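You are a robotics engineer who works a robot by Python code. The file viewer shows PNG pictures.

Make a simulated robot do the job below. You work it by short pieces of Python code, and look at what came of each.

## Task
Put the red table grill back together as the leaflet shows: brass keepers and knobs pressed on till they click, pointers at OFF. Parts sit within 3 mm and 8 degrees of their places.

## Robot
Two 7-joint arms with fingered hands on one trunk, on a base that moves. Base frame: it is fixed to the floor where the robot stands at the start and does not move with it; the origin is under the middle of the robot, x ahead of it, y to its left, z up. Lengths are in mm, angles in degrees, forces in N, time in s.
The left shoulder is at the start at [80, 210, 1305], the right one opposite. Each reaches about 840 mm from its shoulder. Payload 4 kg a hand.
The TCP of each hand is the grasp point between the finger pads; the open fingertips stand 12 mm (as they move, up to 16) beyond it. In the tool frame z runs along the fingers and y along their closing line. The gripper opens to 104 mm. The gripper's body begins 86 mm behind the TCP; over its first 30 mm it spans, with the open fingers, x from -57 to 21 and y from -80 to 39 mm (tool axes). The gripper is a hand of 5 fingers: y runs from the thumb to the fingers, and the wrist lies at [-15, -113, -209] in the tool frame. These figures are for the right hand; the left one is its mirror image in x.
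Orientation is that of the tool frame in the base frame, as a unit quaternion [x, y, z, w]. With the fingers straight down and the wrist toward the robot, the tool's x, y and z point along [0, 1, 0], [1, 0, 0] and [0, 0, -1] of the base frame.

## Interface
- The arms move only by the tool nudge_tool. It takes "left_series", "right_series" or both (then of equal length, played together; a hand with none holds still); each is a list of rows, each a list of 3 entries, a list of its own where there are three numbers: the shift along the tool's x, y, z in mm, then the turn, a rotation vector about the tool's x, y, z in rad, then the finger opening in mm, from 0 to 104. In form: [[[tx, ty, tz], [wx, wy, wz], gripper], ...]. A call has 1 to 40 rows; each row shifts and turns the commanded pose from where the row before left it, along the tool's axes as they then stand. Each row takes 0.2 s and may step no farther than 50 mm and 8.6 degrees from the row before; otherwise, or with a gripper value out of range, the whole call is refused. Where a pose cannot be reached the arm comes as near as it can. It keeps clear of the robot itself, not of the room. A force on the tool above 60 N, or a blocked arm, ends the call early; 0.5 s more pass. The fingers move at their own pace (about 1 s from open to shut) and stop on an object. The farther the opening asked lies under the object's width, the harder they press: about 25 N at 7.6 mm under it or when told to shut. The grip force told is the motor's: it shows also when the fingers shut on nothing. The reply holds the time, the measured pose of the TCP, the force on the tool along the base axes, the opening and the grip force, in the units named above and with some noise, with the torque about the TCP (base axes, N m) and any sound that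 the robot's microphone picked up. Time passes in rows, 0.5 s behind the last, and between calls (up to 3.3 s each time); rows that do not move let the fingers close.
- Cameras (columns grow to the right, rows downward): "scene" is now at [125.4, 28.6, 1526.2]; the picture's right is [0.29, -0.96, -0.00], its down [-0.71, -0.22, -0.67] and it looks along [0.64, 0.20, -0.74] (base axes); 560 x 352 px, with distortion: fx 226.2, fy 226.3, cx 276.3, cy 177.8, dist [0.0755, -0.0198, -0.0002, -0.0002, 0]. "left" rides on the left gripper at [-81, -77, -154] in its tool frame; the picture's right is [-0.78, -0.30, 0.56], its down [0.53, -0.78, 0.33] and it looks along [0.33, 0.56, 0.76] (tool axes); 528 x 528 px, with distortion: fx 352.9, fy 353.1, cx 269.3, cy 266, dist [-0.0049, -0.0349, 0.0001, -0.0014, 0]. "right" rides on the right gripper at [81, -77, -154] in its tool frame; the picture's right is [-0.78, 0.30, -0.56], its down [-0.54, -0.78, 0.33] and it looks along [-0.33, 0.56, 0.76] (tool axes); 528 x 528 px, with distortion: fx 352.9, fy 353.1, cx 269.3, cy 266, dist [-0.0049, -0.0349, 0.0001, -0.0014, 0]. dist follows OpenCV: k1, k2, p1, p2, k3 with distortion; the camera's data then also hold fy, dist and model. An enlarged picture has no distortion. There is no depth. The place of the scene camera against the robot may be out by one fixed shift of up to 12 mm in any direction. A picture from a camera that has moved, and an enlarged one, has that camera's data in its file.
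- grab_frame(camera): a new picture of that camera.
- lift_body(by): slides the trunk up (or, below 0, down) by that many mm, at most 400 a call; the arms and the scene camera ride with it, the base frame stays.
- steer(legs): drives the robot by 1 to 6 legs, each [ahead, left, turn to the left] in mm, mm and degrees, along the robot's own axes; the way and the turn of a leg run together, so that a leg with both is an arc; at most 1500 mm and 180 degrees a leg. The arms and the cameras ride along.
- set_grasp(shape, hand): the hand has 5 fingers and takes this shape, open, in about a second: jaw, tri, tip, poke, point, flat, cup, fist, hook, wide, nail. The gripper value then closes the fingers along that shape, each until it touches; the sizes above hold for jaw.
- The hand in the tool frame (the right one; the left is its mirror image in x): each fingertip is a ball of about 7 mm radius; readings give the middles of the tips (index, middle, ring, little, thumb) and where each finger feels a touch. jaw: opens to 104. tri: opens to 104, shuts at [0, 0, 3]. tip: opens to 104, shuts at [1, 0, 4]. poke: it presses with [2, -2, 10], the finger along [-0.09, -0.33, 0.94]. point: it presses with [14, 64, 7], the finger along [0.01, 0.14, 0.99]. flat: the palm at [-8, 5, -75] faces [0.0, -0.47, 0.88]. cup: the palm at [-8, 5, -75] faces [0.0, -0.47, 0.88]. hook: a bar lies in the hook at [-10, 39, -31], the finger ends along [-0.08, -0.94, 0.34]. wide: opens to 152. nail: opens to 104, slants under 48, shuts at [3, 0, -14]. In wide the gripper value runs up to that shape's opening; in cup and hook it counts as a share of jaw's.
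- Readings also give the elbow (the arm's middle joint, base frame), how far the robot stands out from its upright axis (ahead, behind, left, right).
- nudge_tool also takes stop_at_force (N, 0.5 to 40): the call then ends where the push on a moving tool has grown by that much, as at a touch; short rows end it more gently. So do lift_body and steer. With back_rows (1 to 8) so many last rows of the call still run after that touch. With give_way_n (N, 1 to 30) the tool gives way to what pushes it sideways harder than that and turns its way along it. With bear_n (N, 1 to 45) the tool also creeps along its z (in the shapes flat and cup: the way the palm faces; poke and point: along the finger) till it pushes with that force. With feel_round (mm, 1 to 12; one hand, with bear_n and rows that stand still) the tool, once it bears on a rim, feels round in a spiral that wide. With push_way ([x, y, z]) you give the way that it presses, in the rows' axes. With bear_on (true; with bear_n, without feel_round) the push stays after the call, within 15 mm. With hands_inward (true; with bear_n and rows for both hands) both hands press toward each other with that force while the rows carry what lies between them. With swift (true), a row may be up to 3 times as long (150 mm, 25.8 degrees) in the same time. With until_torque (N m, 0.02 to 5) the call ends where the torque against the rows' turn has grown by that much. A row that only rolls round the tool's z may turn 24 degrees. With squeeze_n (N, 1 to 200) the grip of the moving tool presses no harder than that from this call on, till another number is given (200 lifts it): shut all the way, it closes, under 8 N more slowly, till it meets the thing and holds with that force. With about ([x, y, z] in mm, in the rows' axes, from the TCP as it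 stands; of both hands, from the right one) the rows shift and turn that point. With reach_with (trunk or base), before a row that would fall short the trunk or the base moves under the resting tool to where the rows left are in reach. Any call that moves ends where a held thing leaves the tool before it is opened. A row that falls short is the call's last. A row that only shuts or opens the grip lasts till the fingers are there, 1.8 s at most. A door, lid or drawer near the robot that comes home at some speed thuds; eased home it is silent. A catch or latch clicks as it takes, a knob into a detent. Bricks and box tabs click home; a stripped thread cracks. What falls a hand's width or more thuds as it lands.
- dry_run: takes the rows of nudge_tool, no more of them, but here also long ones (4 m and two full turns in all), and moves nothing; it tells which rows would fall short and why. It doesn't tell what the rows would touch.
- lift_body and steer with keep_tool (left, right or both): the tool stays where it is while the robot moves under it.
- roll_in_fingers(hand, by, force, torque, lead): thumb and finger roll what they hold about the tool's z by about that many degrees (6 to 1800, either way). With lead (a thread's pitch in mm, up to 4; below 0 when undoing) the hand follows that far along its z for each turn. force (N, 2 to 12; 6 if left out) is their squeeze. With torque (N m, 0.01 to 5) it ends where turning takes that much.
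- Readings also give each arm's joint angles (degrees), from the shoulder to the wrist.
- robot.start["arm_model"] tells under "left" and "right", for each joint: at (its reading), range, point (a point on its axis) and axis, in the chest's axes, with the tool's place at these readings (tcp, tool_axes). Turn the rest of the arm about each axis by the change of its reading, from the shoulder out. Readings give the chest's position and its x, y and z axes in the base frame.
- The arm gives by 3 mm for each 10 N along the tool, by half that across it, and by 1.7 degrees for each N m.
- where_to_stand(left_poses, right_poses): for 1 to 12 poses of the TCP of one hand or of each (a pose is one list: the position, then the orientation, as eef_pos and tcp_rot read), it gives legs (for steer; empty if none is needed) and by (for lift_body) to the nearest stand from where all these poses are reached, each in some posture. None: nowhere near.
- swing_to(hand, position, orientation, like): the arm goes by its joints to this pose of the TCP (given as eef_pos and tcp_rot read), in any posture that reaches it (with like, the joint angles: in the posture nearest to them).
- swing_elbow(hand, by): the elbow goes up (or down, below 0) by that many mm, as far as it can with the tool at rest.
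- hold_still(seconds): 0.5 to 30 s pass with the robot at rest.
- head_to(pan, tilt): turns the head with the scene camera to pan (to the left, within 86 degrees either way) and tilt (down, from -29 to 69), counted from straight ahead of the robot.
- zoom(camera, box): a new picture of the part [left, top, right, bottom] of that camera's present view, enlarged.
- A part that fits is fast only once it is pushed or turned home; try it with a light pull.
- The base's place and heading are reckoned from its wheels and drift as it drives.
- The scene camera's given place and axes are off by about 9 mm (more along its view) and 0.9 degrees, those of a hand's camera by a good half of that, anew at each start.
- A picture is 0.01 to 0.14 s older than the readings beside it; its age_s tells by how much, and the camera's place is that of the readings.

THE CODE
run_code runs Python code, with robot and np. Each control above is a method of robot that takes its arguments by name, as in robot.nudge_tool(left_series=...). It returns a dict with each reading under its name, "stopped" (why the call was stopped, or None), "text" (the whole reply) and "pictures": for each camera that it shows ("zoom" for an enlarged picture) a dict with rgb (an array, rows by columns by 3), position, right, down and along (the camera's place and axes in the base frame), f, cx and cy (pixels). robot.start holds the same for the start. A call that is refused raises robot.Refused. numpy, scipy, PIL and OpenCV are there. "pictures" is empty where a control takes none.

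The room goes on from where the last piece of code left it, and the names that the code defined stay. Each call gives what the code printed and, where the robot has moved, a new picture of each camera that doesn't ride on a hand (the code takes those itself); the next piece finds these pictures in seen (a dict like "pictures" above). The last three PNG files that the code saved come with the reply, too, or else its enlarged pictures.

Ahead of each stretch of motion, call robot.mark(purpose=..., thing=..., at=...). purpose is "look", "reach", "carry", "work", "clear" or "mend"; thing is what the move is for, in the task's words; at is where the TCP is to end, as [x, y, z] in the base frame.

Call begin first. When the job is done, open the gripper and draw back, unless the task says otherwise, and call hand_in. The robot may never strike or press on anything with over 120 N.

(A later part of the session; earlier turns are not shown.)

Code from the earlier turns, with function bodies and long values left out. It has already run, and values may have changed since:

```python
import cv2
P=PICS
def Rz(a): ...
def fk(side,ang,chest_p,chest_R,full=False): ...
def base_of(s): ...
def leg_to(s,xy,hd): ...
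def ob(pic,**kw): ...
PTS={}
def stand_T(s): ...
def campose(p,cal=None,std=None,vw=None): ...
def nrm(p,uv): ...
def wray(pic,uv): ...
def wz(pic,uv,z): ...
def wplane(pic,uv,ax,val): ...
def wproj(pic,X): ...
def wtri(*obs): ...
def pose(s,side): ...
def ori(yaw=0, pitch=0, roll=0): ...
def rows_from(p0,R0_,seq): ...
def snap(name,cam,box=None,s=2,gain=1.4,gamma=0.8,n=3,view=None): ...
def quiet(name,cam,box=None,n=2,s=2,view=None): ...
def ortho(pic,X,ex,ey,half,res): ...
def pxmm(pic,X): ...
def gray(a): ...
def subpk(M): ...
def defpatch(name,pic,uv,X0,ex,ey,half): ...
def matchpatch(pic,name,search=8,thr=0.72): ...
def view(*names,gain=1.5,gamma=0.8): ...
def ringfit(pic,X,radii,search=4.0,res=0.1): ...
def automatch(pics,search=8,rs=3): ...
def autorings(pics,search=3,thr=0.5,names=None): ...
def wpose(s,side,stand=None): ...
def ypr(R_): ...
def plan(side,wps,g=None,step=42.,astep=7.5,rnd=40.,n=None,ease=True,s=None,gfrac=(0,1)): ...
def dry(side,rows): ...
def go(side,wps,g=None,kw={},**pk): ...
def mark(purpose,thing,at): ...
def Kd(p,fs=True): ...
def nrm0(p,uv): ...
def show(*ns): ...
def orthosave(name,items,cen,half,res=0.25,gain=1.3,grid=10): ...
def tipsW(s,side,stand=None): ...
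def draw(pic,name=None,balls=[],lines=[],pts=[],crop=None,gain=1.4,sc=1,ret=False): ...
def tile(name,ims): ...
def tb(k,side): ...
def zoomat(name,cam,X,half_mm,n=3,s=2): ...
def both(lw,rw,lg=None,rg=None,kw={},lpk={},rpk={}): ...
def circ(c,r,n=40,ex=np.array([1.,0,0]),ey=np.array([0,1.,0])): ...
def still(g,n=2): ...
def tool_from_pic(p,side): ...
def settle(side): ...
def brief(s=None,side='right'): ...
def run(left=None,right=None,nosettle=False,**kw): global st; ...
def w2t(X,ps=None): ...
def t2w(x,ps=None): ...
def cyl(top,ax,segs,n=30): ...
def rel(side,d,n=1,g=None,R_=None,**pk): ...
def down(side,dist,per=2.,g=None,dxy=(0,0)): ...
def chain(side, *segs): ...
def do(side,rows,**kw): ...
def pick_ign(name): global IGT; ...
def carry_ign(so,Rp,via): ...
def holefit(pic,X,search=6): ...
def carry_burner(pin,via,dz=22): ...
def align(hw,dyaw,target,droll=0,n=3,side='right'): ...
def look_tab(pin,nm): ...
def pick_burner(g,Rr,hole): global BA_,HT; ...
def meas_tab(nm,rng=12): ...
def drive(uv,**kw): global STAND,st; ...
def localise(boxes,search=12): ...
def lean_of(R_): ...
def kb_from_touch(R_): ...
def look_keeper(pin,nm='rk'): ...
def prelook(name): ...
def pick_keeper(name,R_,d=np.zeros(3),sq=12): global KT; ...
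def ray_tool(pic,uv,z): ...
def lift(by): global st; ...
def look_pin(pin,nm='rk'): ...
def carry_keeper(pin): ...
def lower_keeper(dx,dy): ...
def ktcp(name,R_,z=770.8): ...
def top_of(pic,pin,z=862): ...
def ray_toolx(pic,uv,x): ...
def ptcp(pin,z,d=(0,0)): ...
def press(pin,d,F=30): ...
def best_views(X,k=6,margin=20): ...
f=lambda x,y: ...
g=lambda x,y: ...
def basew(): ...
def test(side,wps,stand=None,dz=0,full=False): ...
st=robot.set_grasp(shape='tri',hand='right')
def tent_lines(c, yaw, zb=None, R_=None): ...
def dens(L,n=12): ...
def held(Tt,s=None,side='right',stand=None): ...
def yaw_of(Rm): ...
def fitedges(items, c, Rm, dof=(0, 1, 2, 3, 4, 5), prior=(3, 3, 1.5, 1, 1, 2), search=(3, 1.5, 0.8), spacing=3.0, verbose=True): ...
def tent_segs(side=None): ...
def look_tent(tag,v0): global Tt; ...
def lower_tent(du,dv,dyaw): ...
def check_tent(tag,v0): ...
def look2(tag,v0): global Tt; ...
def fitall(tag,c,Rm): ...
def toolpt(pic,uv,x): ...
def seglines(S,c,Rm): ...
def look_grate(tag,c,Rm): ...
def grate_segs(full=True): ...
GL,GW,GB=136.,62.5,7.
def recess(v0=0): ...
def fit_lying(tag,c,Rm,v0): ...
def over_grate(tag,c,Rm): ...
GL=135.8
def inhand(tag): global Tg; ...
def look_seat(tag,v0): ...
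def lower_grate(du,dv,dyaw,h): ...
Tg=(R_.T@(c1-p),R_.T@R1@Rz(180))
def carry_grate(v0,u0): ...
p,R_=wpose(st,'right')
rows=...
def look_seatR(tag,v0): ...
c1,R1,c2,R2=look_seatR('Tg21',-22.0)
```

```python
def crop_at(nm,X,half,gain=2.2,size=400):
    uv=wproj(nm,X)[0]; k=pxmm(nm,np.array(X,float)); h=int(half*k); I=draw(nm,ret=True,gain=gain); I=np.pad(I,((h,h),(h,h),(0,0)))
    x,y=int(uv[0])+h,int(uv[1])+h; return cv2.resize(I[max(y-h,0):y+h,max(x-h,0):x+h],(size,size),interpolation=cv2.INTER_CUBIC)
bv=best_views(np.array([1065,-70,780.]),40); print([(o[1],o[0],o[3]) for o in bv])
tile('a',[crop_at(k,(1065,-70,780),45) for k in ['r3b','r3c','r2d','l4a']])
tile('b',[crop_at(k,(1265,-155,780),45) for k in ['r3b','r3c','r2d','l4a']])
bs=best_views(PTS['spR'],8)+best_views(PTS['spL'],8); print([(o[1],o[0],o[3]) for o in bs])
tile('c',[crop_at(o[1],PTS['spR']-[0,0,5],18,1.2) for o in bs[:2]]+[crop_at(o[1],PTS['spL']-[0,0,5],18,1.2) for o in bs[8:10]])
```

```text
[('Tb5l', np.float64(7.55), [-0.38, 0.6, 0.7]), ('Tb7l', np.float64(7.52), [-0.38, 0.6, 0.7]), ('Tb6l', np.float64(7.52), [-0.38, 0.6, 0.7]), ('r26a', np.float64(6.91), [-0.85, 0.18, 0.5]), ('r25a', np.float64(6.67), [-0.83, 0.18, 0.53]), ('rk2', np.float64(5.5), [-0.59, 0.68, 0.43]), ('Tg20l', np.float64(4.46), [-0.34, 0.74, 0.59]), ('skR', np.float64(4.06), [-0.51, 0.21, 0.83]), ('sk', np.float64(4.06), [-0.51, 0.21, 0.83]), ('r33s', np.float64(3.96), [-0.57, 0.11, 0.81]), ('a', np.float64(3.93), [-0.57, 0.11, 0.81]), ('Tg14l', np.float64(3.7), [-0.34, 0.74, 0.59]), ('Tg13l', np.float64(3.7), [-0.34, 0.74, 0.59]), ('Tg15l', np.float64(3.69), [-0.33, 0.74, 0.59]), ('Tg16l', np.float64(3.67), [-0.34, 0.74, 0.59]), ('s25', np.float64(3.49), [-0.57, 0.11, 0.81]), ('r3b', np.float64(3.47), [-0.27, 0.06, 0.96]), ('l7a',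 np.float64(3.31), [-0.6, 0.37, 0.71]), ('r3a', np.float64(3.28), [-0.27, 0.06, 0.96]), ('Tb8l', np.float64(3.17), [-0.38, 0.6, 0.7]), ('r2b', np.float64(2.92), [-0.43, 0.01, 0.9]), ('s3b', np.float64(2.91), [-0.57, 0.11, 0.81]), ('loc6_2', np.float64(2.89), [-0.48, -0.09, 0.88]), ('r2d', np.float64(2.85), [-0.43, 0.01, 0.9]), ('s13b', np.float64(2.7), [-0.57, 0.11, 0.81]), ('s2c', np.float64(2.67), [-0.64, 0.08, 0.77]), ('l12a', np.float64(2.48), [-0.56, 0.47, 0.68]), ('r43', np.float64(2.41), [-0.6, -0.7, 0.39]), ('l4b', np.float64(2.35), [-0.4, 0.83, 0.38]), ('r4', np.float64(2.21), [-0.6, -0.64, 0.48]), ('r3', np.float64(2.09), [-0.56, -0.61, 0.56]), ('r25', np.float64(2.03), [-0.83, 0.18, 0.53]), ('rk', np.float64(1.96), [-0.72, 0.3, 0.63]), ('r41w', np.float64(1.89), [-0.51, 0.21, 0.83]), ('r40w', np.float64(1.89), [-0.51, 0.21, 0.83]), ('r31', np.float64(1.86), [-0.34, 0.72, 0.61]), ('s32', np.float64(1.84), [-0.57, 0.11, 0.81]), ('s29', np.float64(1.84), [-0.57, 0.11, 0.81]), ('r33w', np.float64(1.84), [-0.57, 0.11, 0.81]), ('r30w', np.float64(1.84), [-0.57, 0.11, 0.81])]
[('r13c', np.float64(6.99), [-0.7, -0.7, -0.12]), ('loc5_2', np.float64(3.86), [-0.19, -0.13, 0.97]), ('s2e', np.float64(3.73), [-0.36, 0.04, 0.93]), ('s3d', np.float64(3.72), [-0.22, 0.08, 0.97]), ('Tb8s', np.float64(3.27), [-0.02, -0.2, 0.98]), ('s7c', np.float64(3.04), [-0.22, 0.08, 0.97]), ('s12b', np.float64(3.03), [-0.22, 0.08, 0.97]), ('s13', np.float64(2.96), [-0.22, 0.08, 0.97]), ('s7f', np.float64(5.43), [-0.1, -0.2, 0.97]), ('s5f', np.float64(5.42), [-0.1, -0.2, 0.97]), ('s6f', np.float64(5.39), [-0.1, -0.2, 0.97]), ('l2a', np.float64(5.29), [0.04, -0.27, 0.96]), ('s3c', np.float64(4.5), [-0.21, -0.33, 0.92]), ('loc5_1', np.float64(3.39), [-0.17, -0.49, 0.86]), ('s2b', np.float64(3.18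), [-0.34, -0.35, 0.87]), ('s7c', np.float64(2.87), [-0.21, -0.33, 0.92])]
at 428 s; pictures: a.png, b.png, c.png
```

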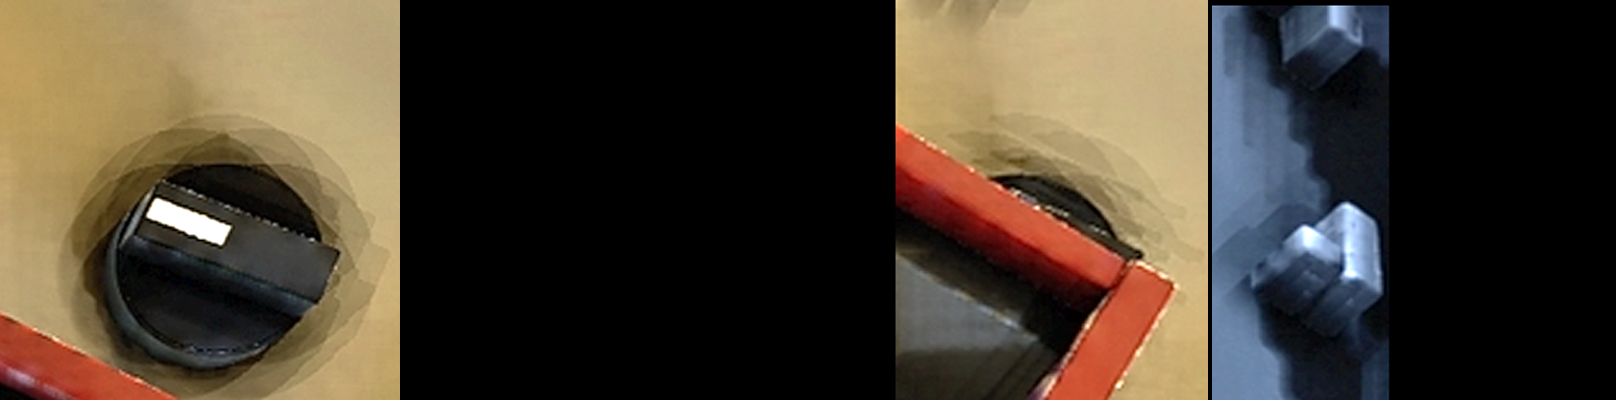

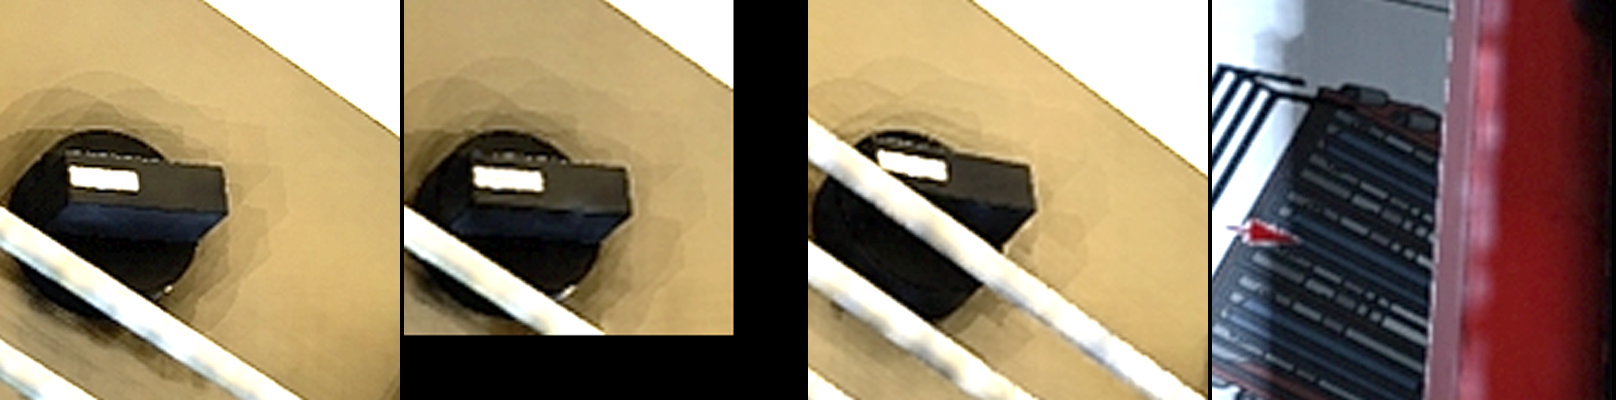

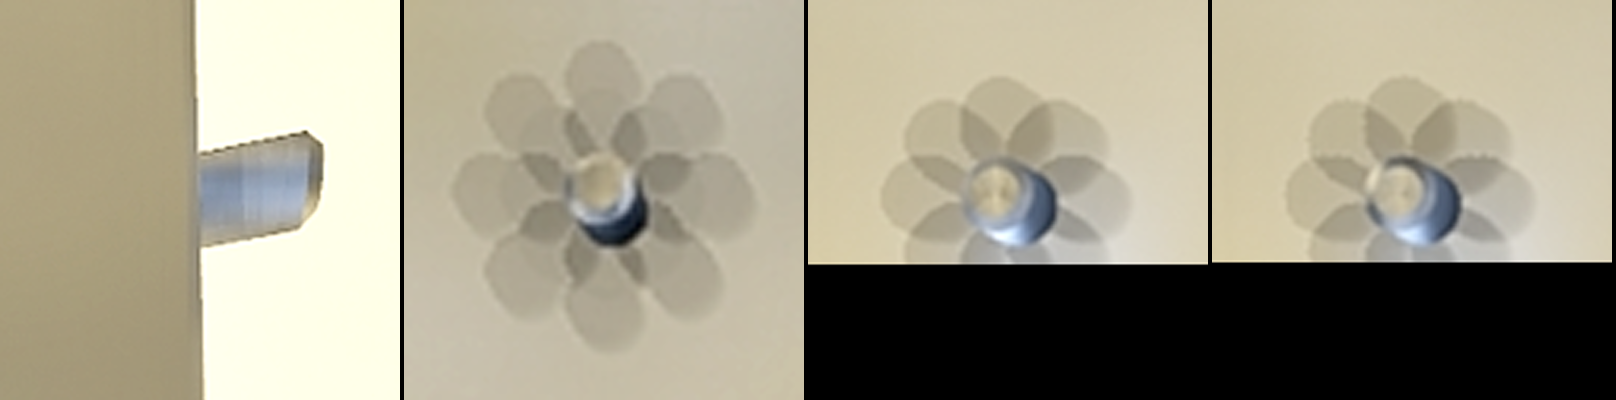

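```python
RK=np.mean([PTS[k] for k in ('rkFL','rkBL','rkFR','rkBR')],0); print(RK,{k:PTS[k] for k in PTS if k.startswith('sl')})
Rk=ori(-0.1)
seq=[((860,-22,960),ori(85)),((1050,-170,960),ori(35)),((RK[0],RK[1],900),Rk),((RK[0],RK[1],850),Rk),((RK[0],RK[1],1040),Rk),((1030,-150,1045),Rk),((930.6,107.7,1040),Rk),((930.6,107.7,985),Rk)]
print(test('right',seq))
for stand in [(500,0),(450,100),(520,100),(540,-60)]: print(stand,test('right',seq,stand)[:200])
print(robot.start['arm_model']['right'])
```

```text
[1152.36 -248.35  852.89] {'slRF': array([ 894.61, -105.85,  924.75]), 'slRB': array([ 964.7 , -106.3 ,  924.65]), 'slLF': array([897.13, 321.69, 924.64])}
every row is in reach
(500, 0) every row is in reach
(450, 100) every row is in reach
(520, 100) every row is in reach
(540, -60) every row is in reach
{'at': [6.02, 48.72, -18.82, 97.63, 7.62, -107.5, 16.05], 'range': [[-107.0, 107.0], [-66.0, 124.0], [-147.0, 147.0], [2.0, 147.0], [-164.0, 164.0], [-115.0, 115.0], [-172.0, 172.0]], 'point': [[76.6, -210.3, 70.2], [76.8, -210.3, 0.2], [144.2, -217.4, -59.0], [288.4, -239.0, -211.4], [324.4, -212.8, -124.0], [436.2, -159.1, 38.0], [478.5, -159.1, -17.7]], 'axis': [[0.0025, 0.0002, -1.0], [-0.1049, -0.9945, -0.0005], [0.749, -0.0787, -0.6579], [0.1117, -0.9637, 0.2425], [0.5478, 0.2633, 0.7941], [0.2206, -0.961, 0.1665], [0.6049, 0.001, -0.7963]], 'slides': [False, False, False, False, False, False, False], 'tcp': [550.5, -143.9, -170.8], 'tool_axes': [[-0.0004, 1.0, 0.0009], [1.0, 0.0004, 0.0039], [0.0039, 0.0009, -1.0]]}
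at 428 s; pictures: scene
```

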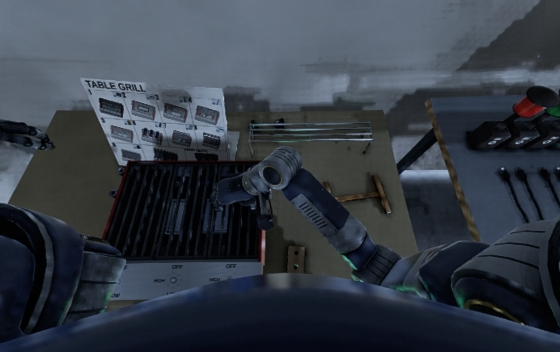

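```python
p,R_=wpose(st,'right')
mark('clear','grate 3 of 3',p+[0,0,25])
run(right=chain('right',('still',77,3),([(p+[0,0,25],R_)],dict(n=3))))
mark('reach','warming rack',(RK[0],RK[1],850))
go('right',[((900,-60,968),ori(78)),((1070,-190,955),ori(25)),((RK[0],RK[1],910),Rk),((RK[0],RK[1],876),Rk)],g=92,rnd=30)
quiet('Tr1','right',None,n=3)
def rod_segs(pic,c,Rm,rods):
    # silhouette lines of cylinders (a,b,r) as seen from that picture's camera, in the object frame
    o=(campose(P[pic])[0]-c)@Rm; S=[]
    for a,b_,r in rods:
        a=np.array(a,float); b_=np.array(b_,float); ax=(b_-a)/np.linalg.norm(b_-a); w=o-a; w-=ax*(w@ax); d=np.linalg.norm(w); w/=d; n=np.cross(ax,w)
        for s in (1,-1):
            off=r*(s*n*np.sqrt(1-(r/d)**2)+w*r/d); S.append((a+off,b_+off))
    return S
RL,RW=214.,35.
rods=[((x,-RL+5,-3),(x,RL-5,-3),3.) for x in (-35,-35/3,35/3,35)]+[((x,y,-12),(x,y,-88),4.) for x in(-35,35) for y in (-RL,RL)]+[((-30,0,-9),(30,0,-9),3.)]
def fit_rack(pics,c,Rm,**kw):
    c,Rm=np.array(c,float),Rm
    return fitedges([(k,rod_segs(k,c,Rm,rods)) for k in pics],c,Rm,**kw)
def rack_lines(pic,c,Rm): return seglines(rod_segs(pic,c,Rm,rods),c,Rm)
zoomat('Tr1s','scene',RK+[0,130,-30],110,n=4)
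draw('Tr1',lines=rack_lines('Tr1',RK,Rz(-0.1)),balls=tb('Tr1','right'),gain=1.2); draw('Tr1s',lines=rack_lines('Tr1s',RK,Rz(-0.1)),gain=2)
zoomat('Tr1g','scene',np.array([857,107,920.]),170,n=4); draw('Tr1g',gain=2.5)
```

```text
t=430.5 stop= | right W=[855.5 -20.6 943.4] ypr=[89.5  2.3 -0.2] F=[ 1.  -0.1  0.3] tq=[ 0.02 -0.01  0.01] w=76.8 gf=0.1 J=[-30, 12, -17, 103, 29, -83, -38] elb=[ 698. -338. 1006.]
t=433.9 stop= | right W=[1153.3 -246.3  874.4] ypr=[ 0.3 -0.   0.2] F=[-0.3 -0.6 -0.4] tq=[-0.    0.02 -0.01] w=91.6 gf=0.0 J=[-15, 24, 1, 74, -9, -62, 15] elb=[ 754. -327. 1022.]
at 434 s; pictures: scene, Tr1.png, Tr1s.png, Tr1g.png
```

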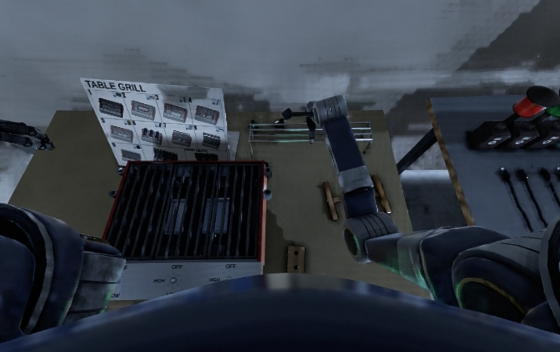

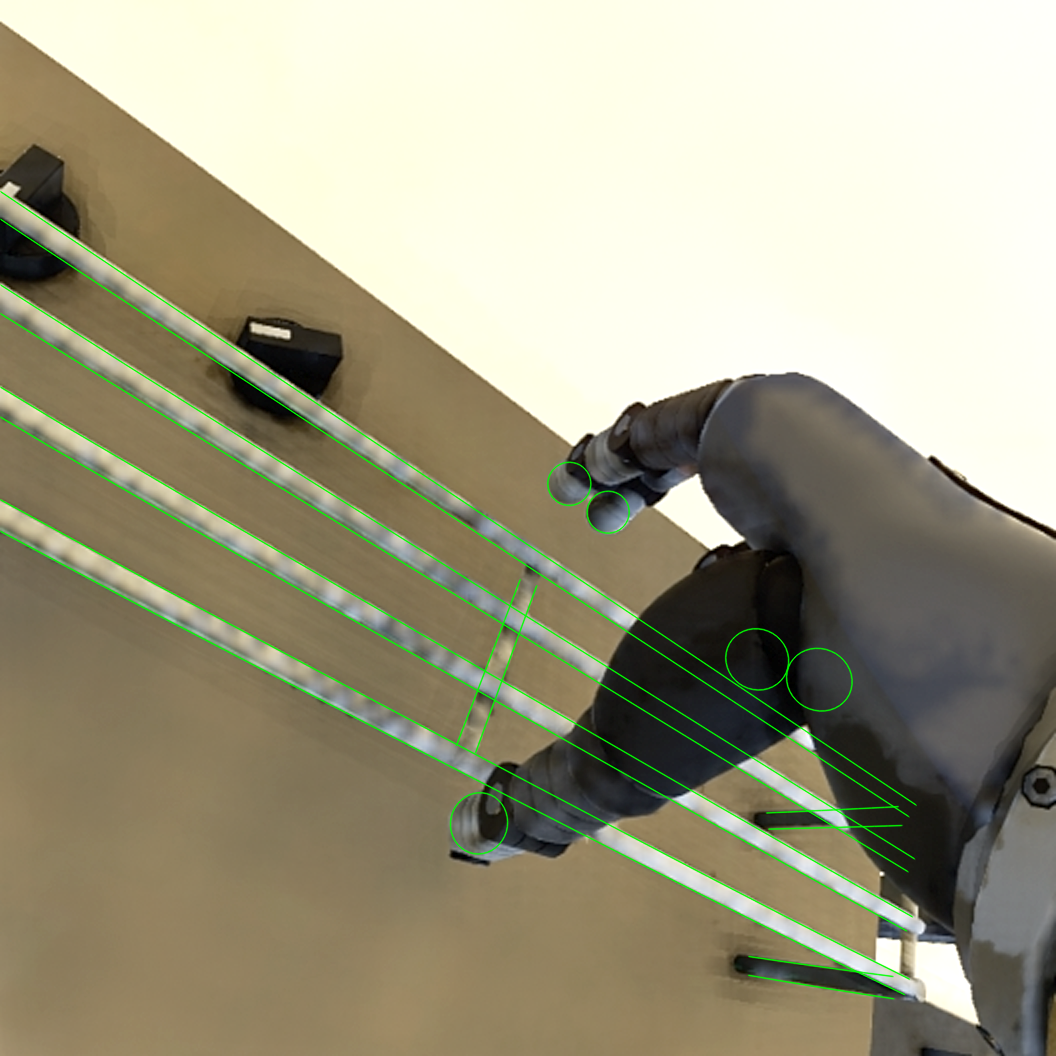

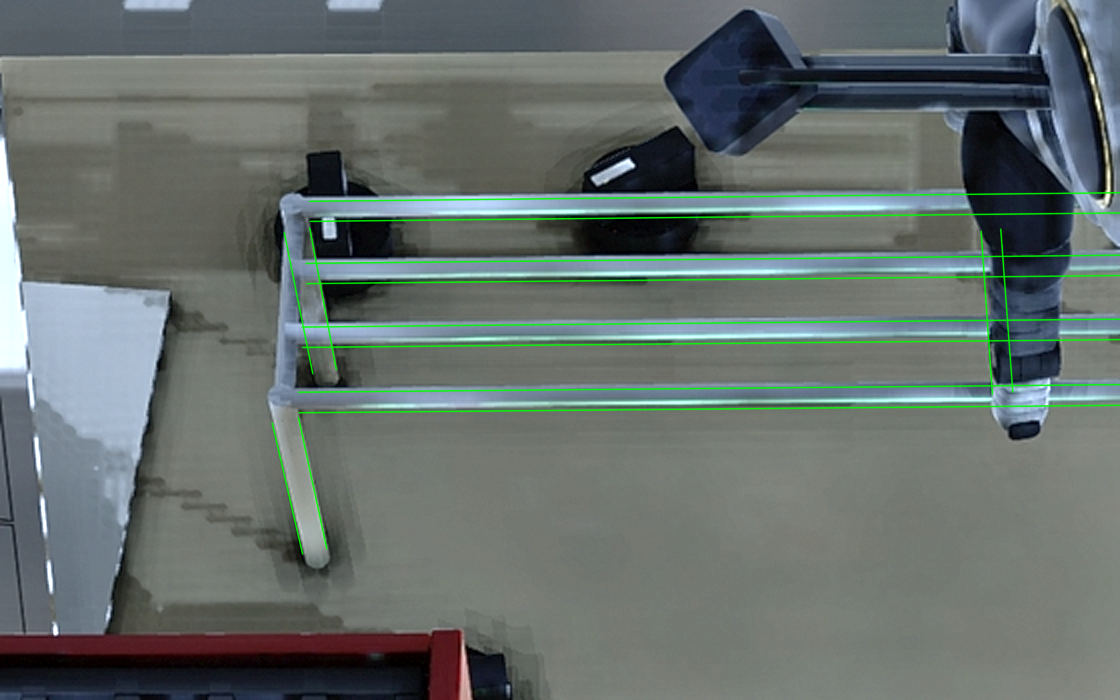

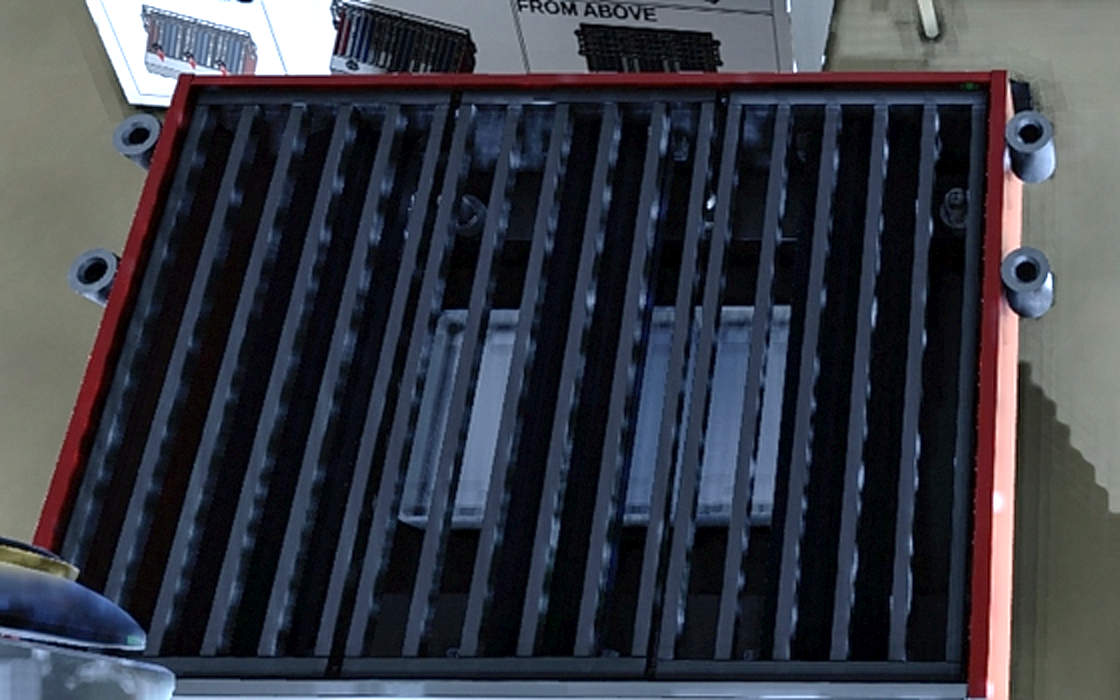

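```python
rods=[((x,-RL+5,-2),(x,RL-5,-2),3.) for x in (-35,-35/3,35/3,35)]+[((x,y,-12),(x,y,-86),4.) for x in(-35,35) for y in (-RL,RL)]+[((-30,0,-7),(30,0,-7),2.8)]
cr,Rr=fit_rack(['Tr1'],RK,Rz(-0.1),dof=(0,1,2,5),search=(2,1.2)); print(cr,yaw_of(Rr))
p,R_=wpose(st,'right')
e=(cr-p)[:2]*0.8
run(right=plan('right',[(np.r_[p[:2]+e,cr[2]-2.2],ori(-0.1))],n=4),stop_at_force=6)
run(right=still(62,5),squeeze_n=14)
quiet('Tr2','right',None,n=3); cr,Rr=fit_rack(['Tr2'],cr,Rr,dof=(0,1,2,5),search=(3,2,1.2)); print(cr,yaw_of(Rr))
t=(tipsW(st,'right')-cr)@Rr; print('tips in rack frame',t[[0,1,4]].round(1).tolist())
draw('Tr2',lines=rack_lines('Tr2',cr,Rr),balls=tb('Tr2','right'),gain=1.2)
```

```text
fit [-0.42  1.48  1.14  0.    0.    0.07] n 819 med 0.08
[1151.94 -246.87  854.03] -0.033527292318522584
t=435.3 stop= | right W=[1154.1 -246.4  852.9] ypr=[-0.1 -0.1  0. ] F=[-0.6  0.5  0.5] tq=[-0.03 -0.   -0.01] w=91.6 gf=0.1 J=[-15, 24, 1, 70, -10, -58, 16] elb=[ 752. -330. 1024.]
t=437.1 stop= | right W=[1153.5 -246.4  852.2] ypr=[-0.1 -0.3 -0. ] F=[-0.2 -0.3 -0.1] tq=[0.04 0.09 0.02] w=71.4 gf=14.1 J=[-15, 24, 1, 70, -10, -58, 16] elb=[ 752. -328. 1019.]
   + right_touch : [[8.2, 37.7, 0.2], [-8.6, 38.4, 2.0], None, None, [0.3, -38.0, 0.3]]
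fit [ 0.89 -1.18 -0.07  0.    0.    0.03] n 696 med 0.07
[1152.84 -248.05  853.96] -0.002566163228377199
tips in rack frame [[42.4, 9.1, -6.0], [42.9, -6.4, -6.4], [-42.2, 2.4, -5.1]]
at 437 s; pictures: scene, Tr2.png
```

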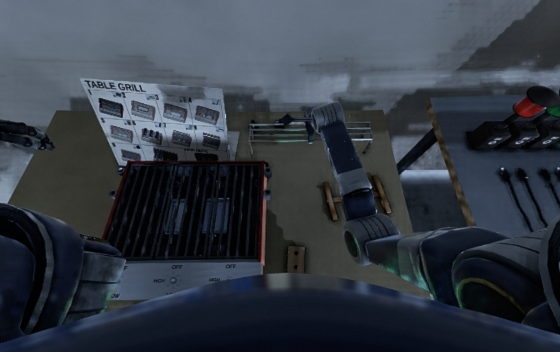

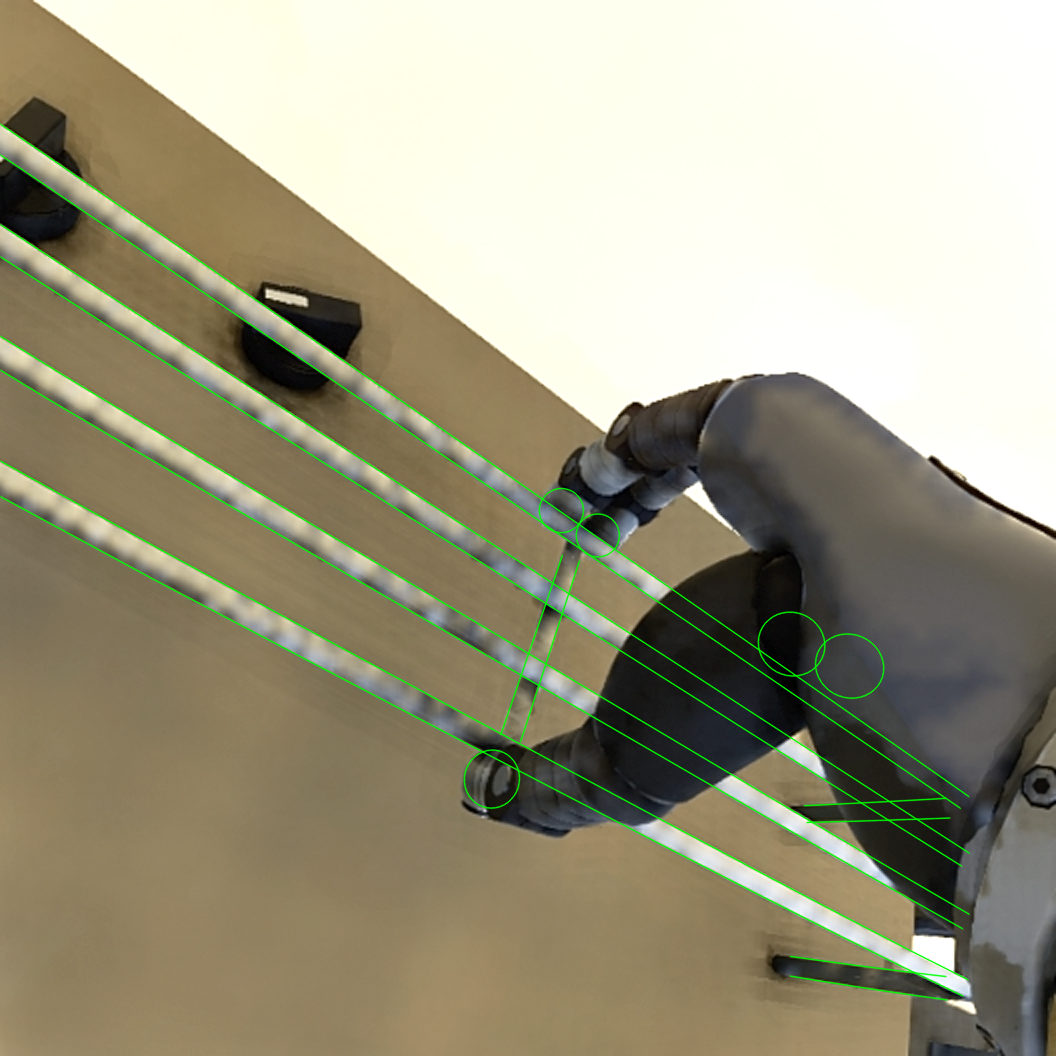

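```python
p,R_=wpose(st,'right'); Tr=(R_.T@(cr-p),R_.T@Rr)
mark('carry','warming rack',(930.6,107.7,985))
run(right=[[(R_.T@np.array([0,0,h])).tolist(),[0,0,0],62] for h in (2.5,4,8,14,18,16,8)])
def rack_inhand(tag):
    global Tr
    quiet(tag,'right',None,n=3); c,Rm=held(Tr)
    c,Rm=fit_rack([tag],c,Rm,prior=(1,2,2,3,2,2),search=(4,2.5,1.2)); print(c,yaw_of(Rm),np.degrees(Rm[2,:2]))
    p,R_=wpose(st,'right'); Tr=(R_.T@(c-p),R_.T@Rm)
    t=(tipsW(st,'right')-c)@Rm; print(Tr[0],'tips in rack frame',t[[0,1,4]].round(1).tolist()); return c,Rm
c,Rm=rack_inhand('Tr3'); draw('Tr3',lines=rack_lines('Tr3',c,Rm),gain=1.2,sc=0.8)
zoomat('Tr3s','scene',np.array([1230,-100,790.]),75,n=6); zoomat('Tr3k','right',np.array([1265,-100,780.]),95,n=4); view('Tr3k')
```

```text
t=438.9 stop= | right W=[1153.2 -247.3  922.8] ypr=[-0.3 -0.1  0.1] F=[-0.5 -0.  -4.3] tq=[-0.03  0.01 -0.03] w=71.4 gf=13.8 J=[-15, 27, 1, 80, -9, -71, 14] elb=[ 766. -323. 1029.]
   + right_touch : [[8.7, 38.0, 1.1], [-7.9, 37.5, 2.1], None, None, [0.2, -38.4, 1.5]]
fit [-0.    0.14 -0.08 -0.17 -0.46 -0.16] n 732 med 0.08
[1152.48 -248.82  924.54] -0.3331326739659703 [ 0.66 -0.03]
[-1.55 -0.66 -1.7 ] tips in rack frame [[42.4, 9.1, -6.2], [42.9, -6.4, -6.7], [-42.2, 2.1, -4.7]]
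at 439 s; pictures: scene, Tr3.png, Tr3k.png
```

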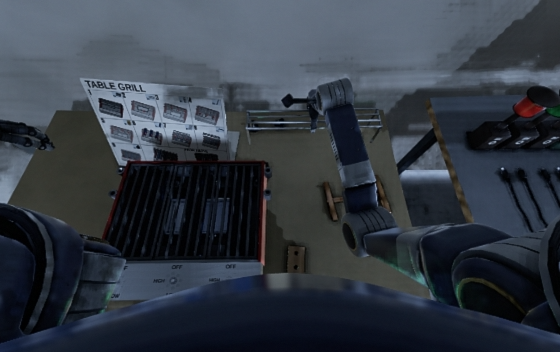

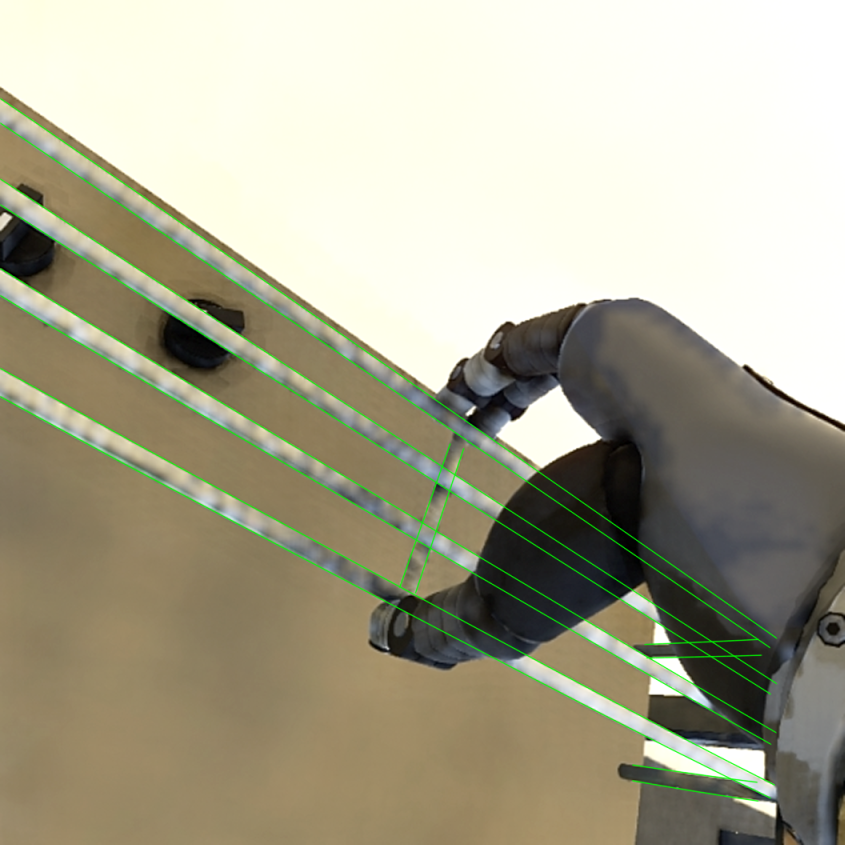

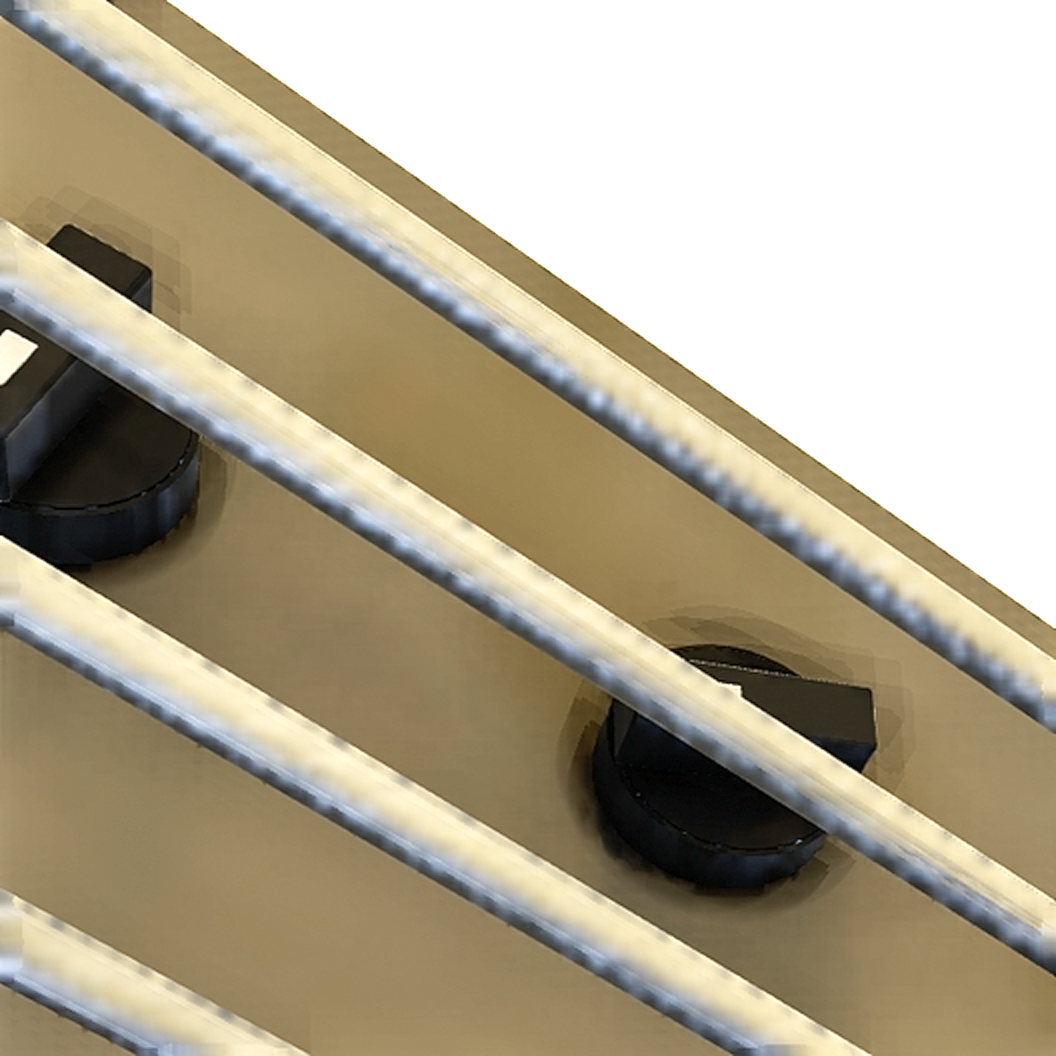

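```python
SC=(PTS['slRB']+PTS['slLF'])/2; print(SC)
tg=np.array([SC[0],SC[1],1026.]); Rt=Rz(-0.34)@Tr[1].T; pt=tg-Rt@Tr[0]; print(pt,ypr(Rt))
go('right',[((1135,-246,985),Rt),((1075,-225,1045),Rt),((pt[0]+8,pt[1]-20,1045),Rt),(pt,Rt)],step=32,rnd=30)
c,Rm=rack_inhand('Tr4')
SL={'RF':PTS['slRF'],'RB':PTS['slRB'],'LF':PTS['slLF'],'LB':PTS['slLF']+PTS['slRB']-PTS['slRF']}
LEG={'RF':(-35,-RL),'RB':(35,-RL),'LF':(-35,RL),'LB':(35,RL)}
def look_legs(tag,c,Rm):
    zoomat(tag+'sR','scene',np.array([930,-106,955.]),55,n=4); zoomat(tag+'sL','scene',np.array([932,322,955.]),65,n=4)
    zoomat(tag+'l','left',np.array([932,322,945.]),70); zoomat(tag+'r','right',np.array([930,-106,945.]),65)
    ims=[]
    for k in ('sL','sR','l','r'):
        ims.append(draw(tag+k,lines=rack_lines(tag+k,c,Rm)+[circ(X,5) for X in SL.values()],ret=True,sc=0.75,gain=2.2 if k[0]=='s' else 1.3))
    tile('a',ims[:2]); tile('b',ims[2:])
look_legs('Tr4',c,Rm)
```

```text
[930.91 107.7  924.64]
[ 931.56  109.25 1024.29] [-0.27 -0.71  0.17]
t=442.0 stop=stopped in row 14 (right hand): the held thing left the tool; the commanded pose is now the measured one | right W=[ 988.4  -26.  1045.8] ypr=[-0.1 -0.6  0.1] F=[ 0.2 -0.3 -0.5] tq=[ 0.02  0.06 -0.01] w=61.6 gf=0.1 J=[-46, 38, -12, 91, -23, -106, 46] elb=[ 774. -235. 1056.]
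fit [ 0.26  0.55 -4.19  0.53  0.72 -0.05] n 286 med 0.19
[ 988.03  -27.05 1043.31] -0.19700304742263364 [-0.63  0.48]
[-1.01 -0.35  2.49] tips in rack frame [[38.5, 10.4, -1.5], [38.9, -7.8, -1.1], [-38.4, 0.3, -0.4]]
at 442 s; pictures: scene, a.png, b.png
```

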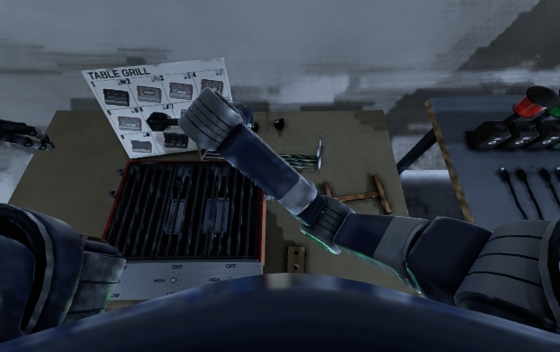

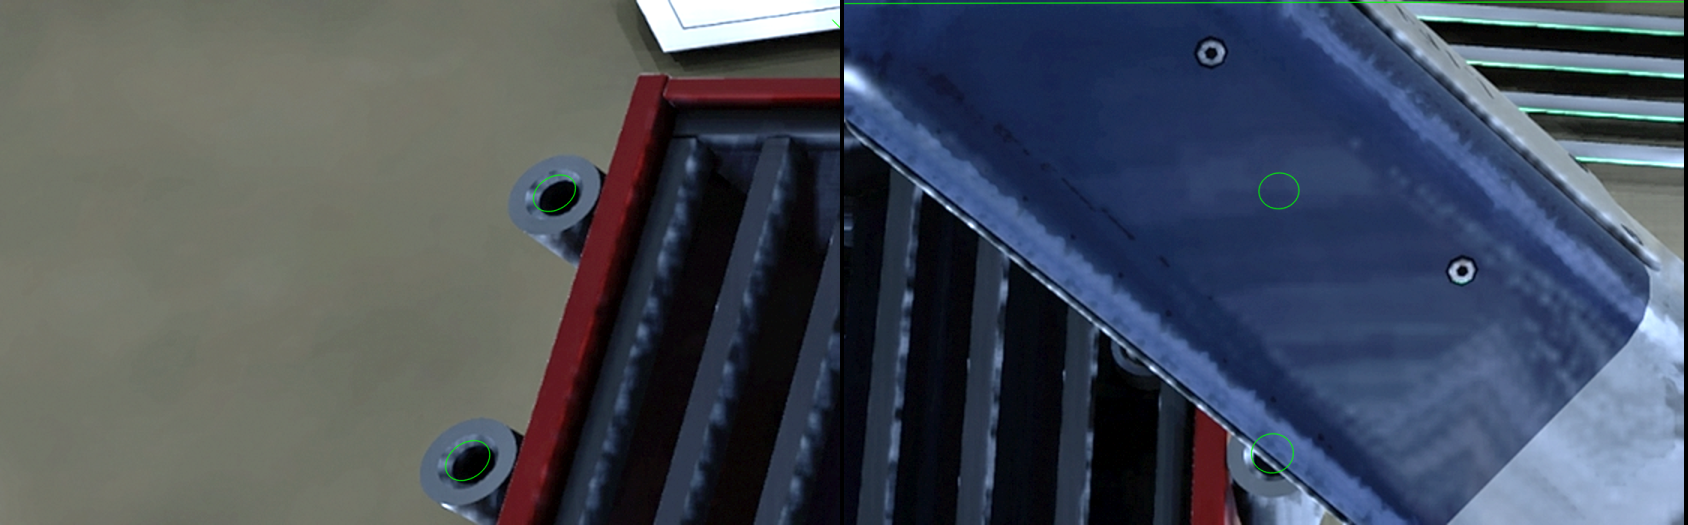

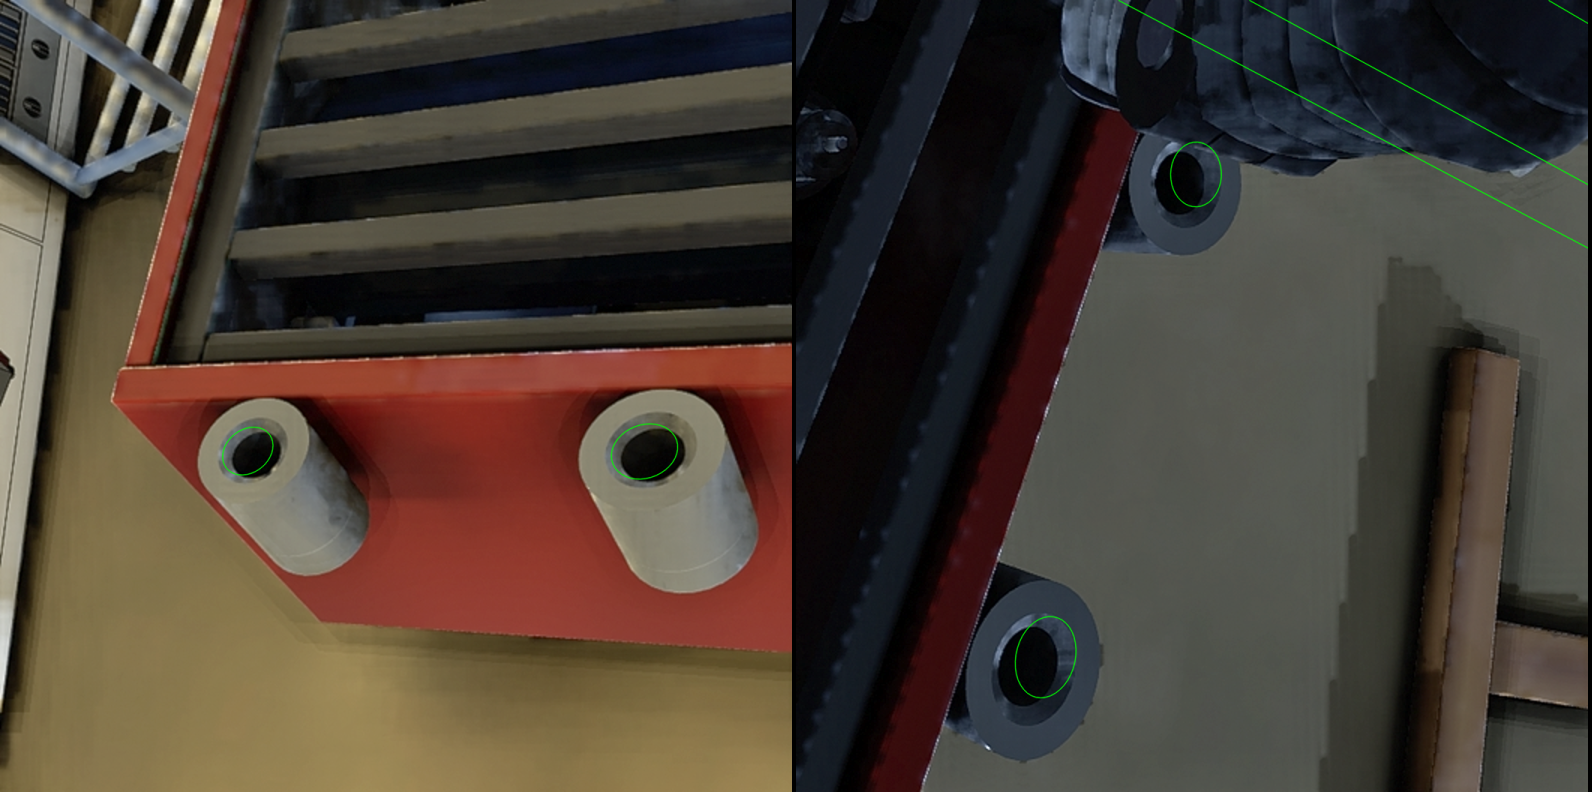

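```python
print({k:st[k] for k in st if k in ('heard','stopped') or k.startswith('stopped in')})
quiet('Tm1','scene',[60,40,340,215],n=4); quiet('Tm1r','right',None,n=3); quiet('Tm1l','left',None,n=3)
draw('Tm1',gain=2); draw('Tm1r',gain=1.5); draw('Tm1l',gain=1.4)
```

```text
{'stopped': 'stopped in row 14 (right hand): the held thing left the tool; the commanded pose is now the measured one', 'stopped in row 14 (right hand)': 'the held thing left the tool; the commanded pose is now the measured one'}
at 442 s; pictures: Tm1.png, Tm1r.png, Tm1l.png
```

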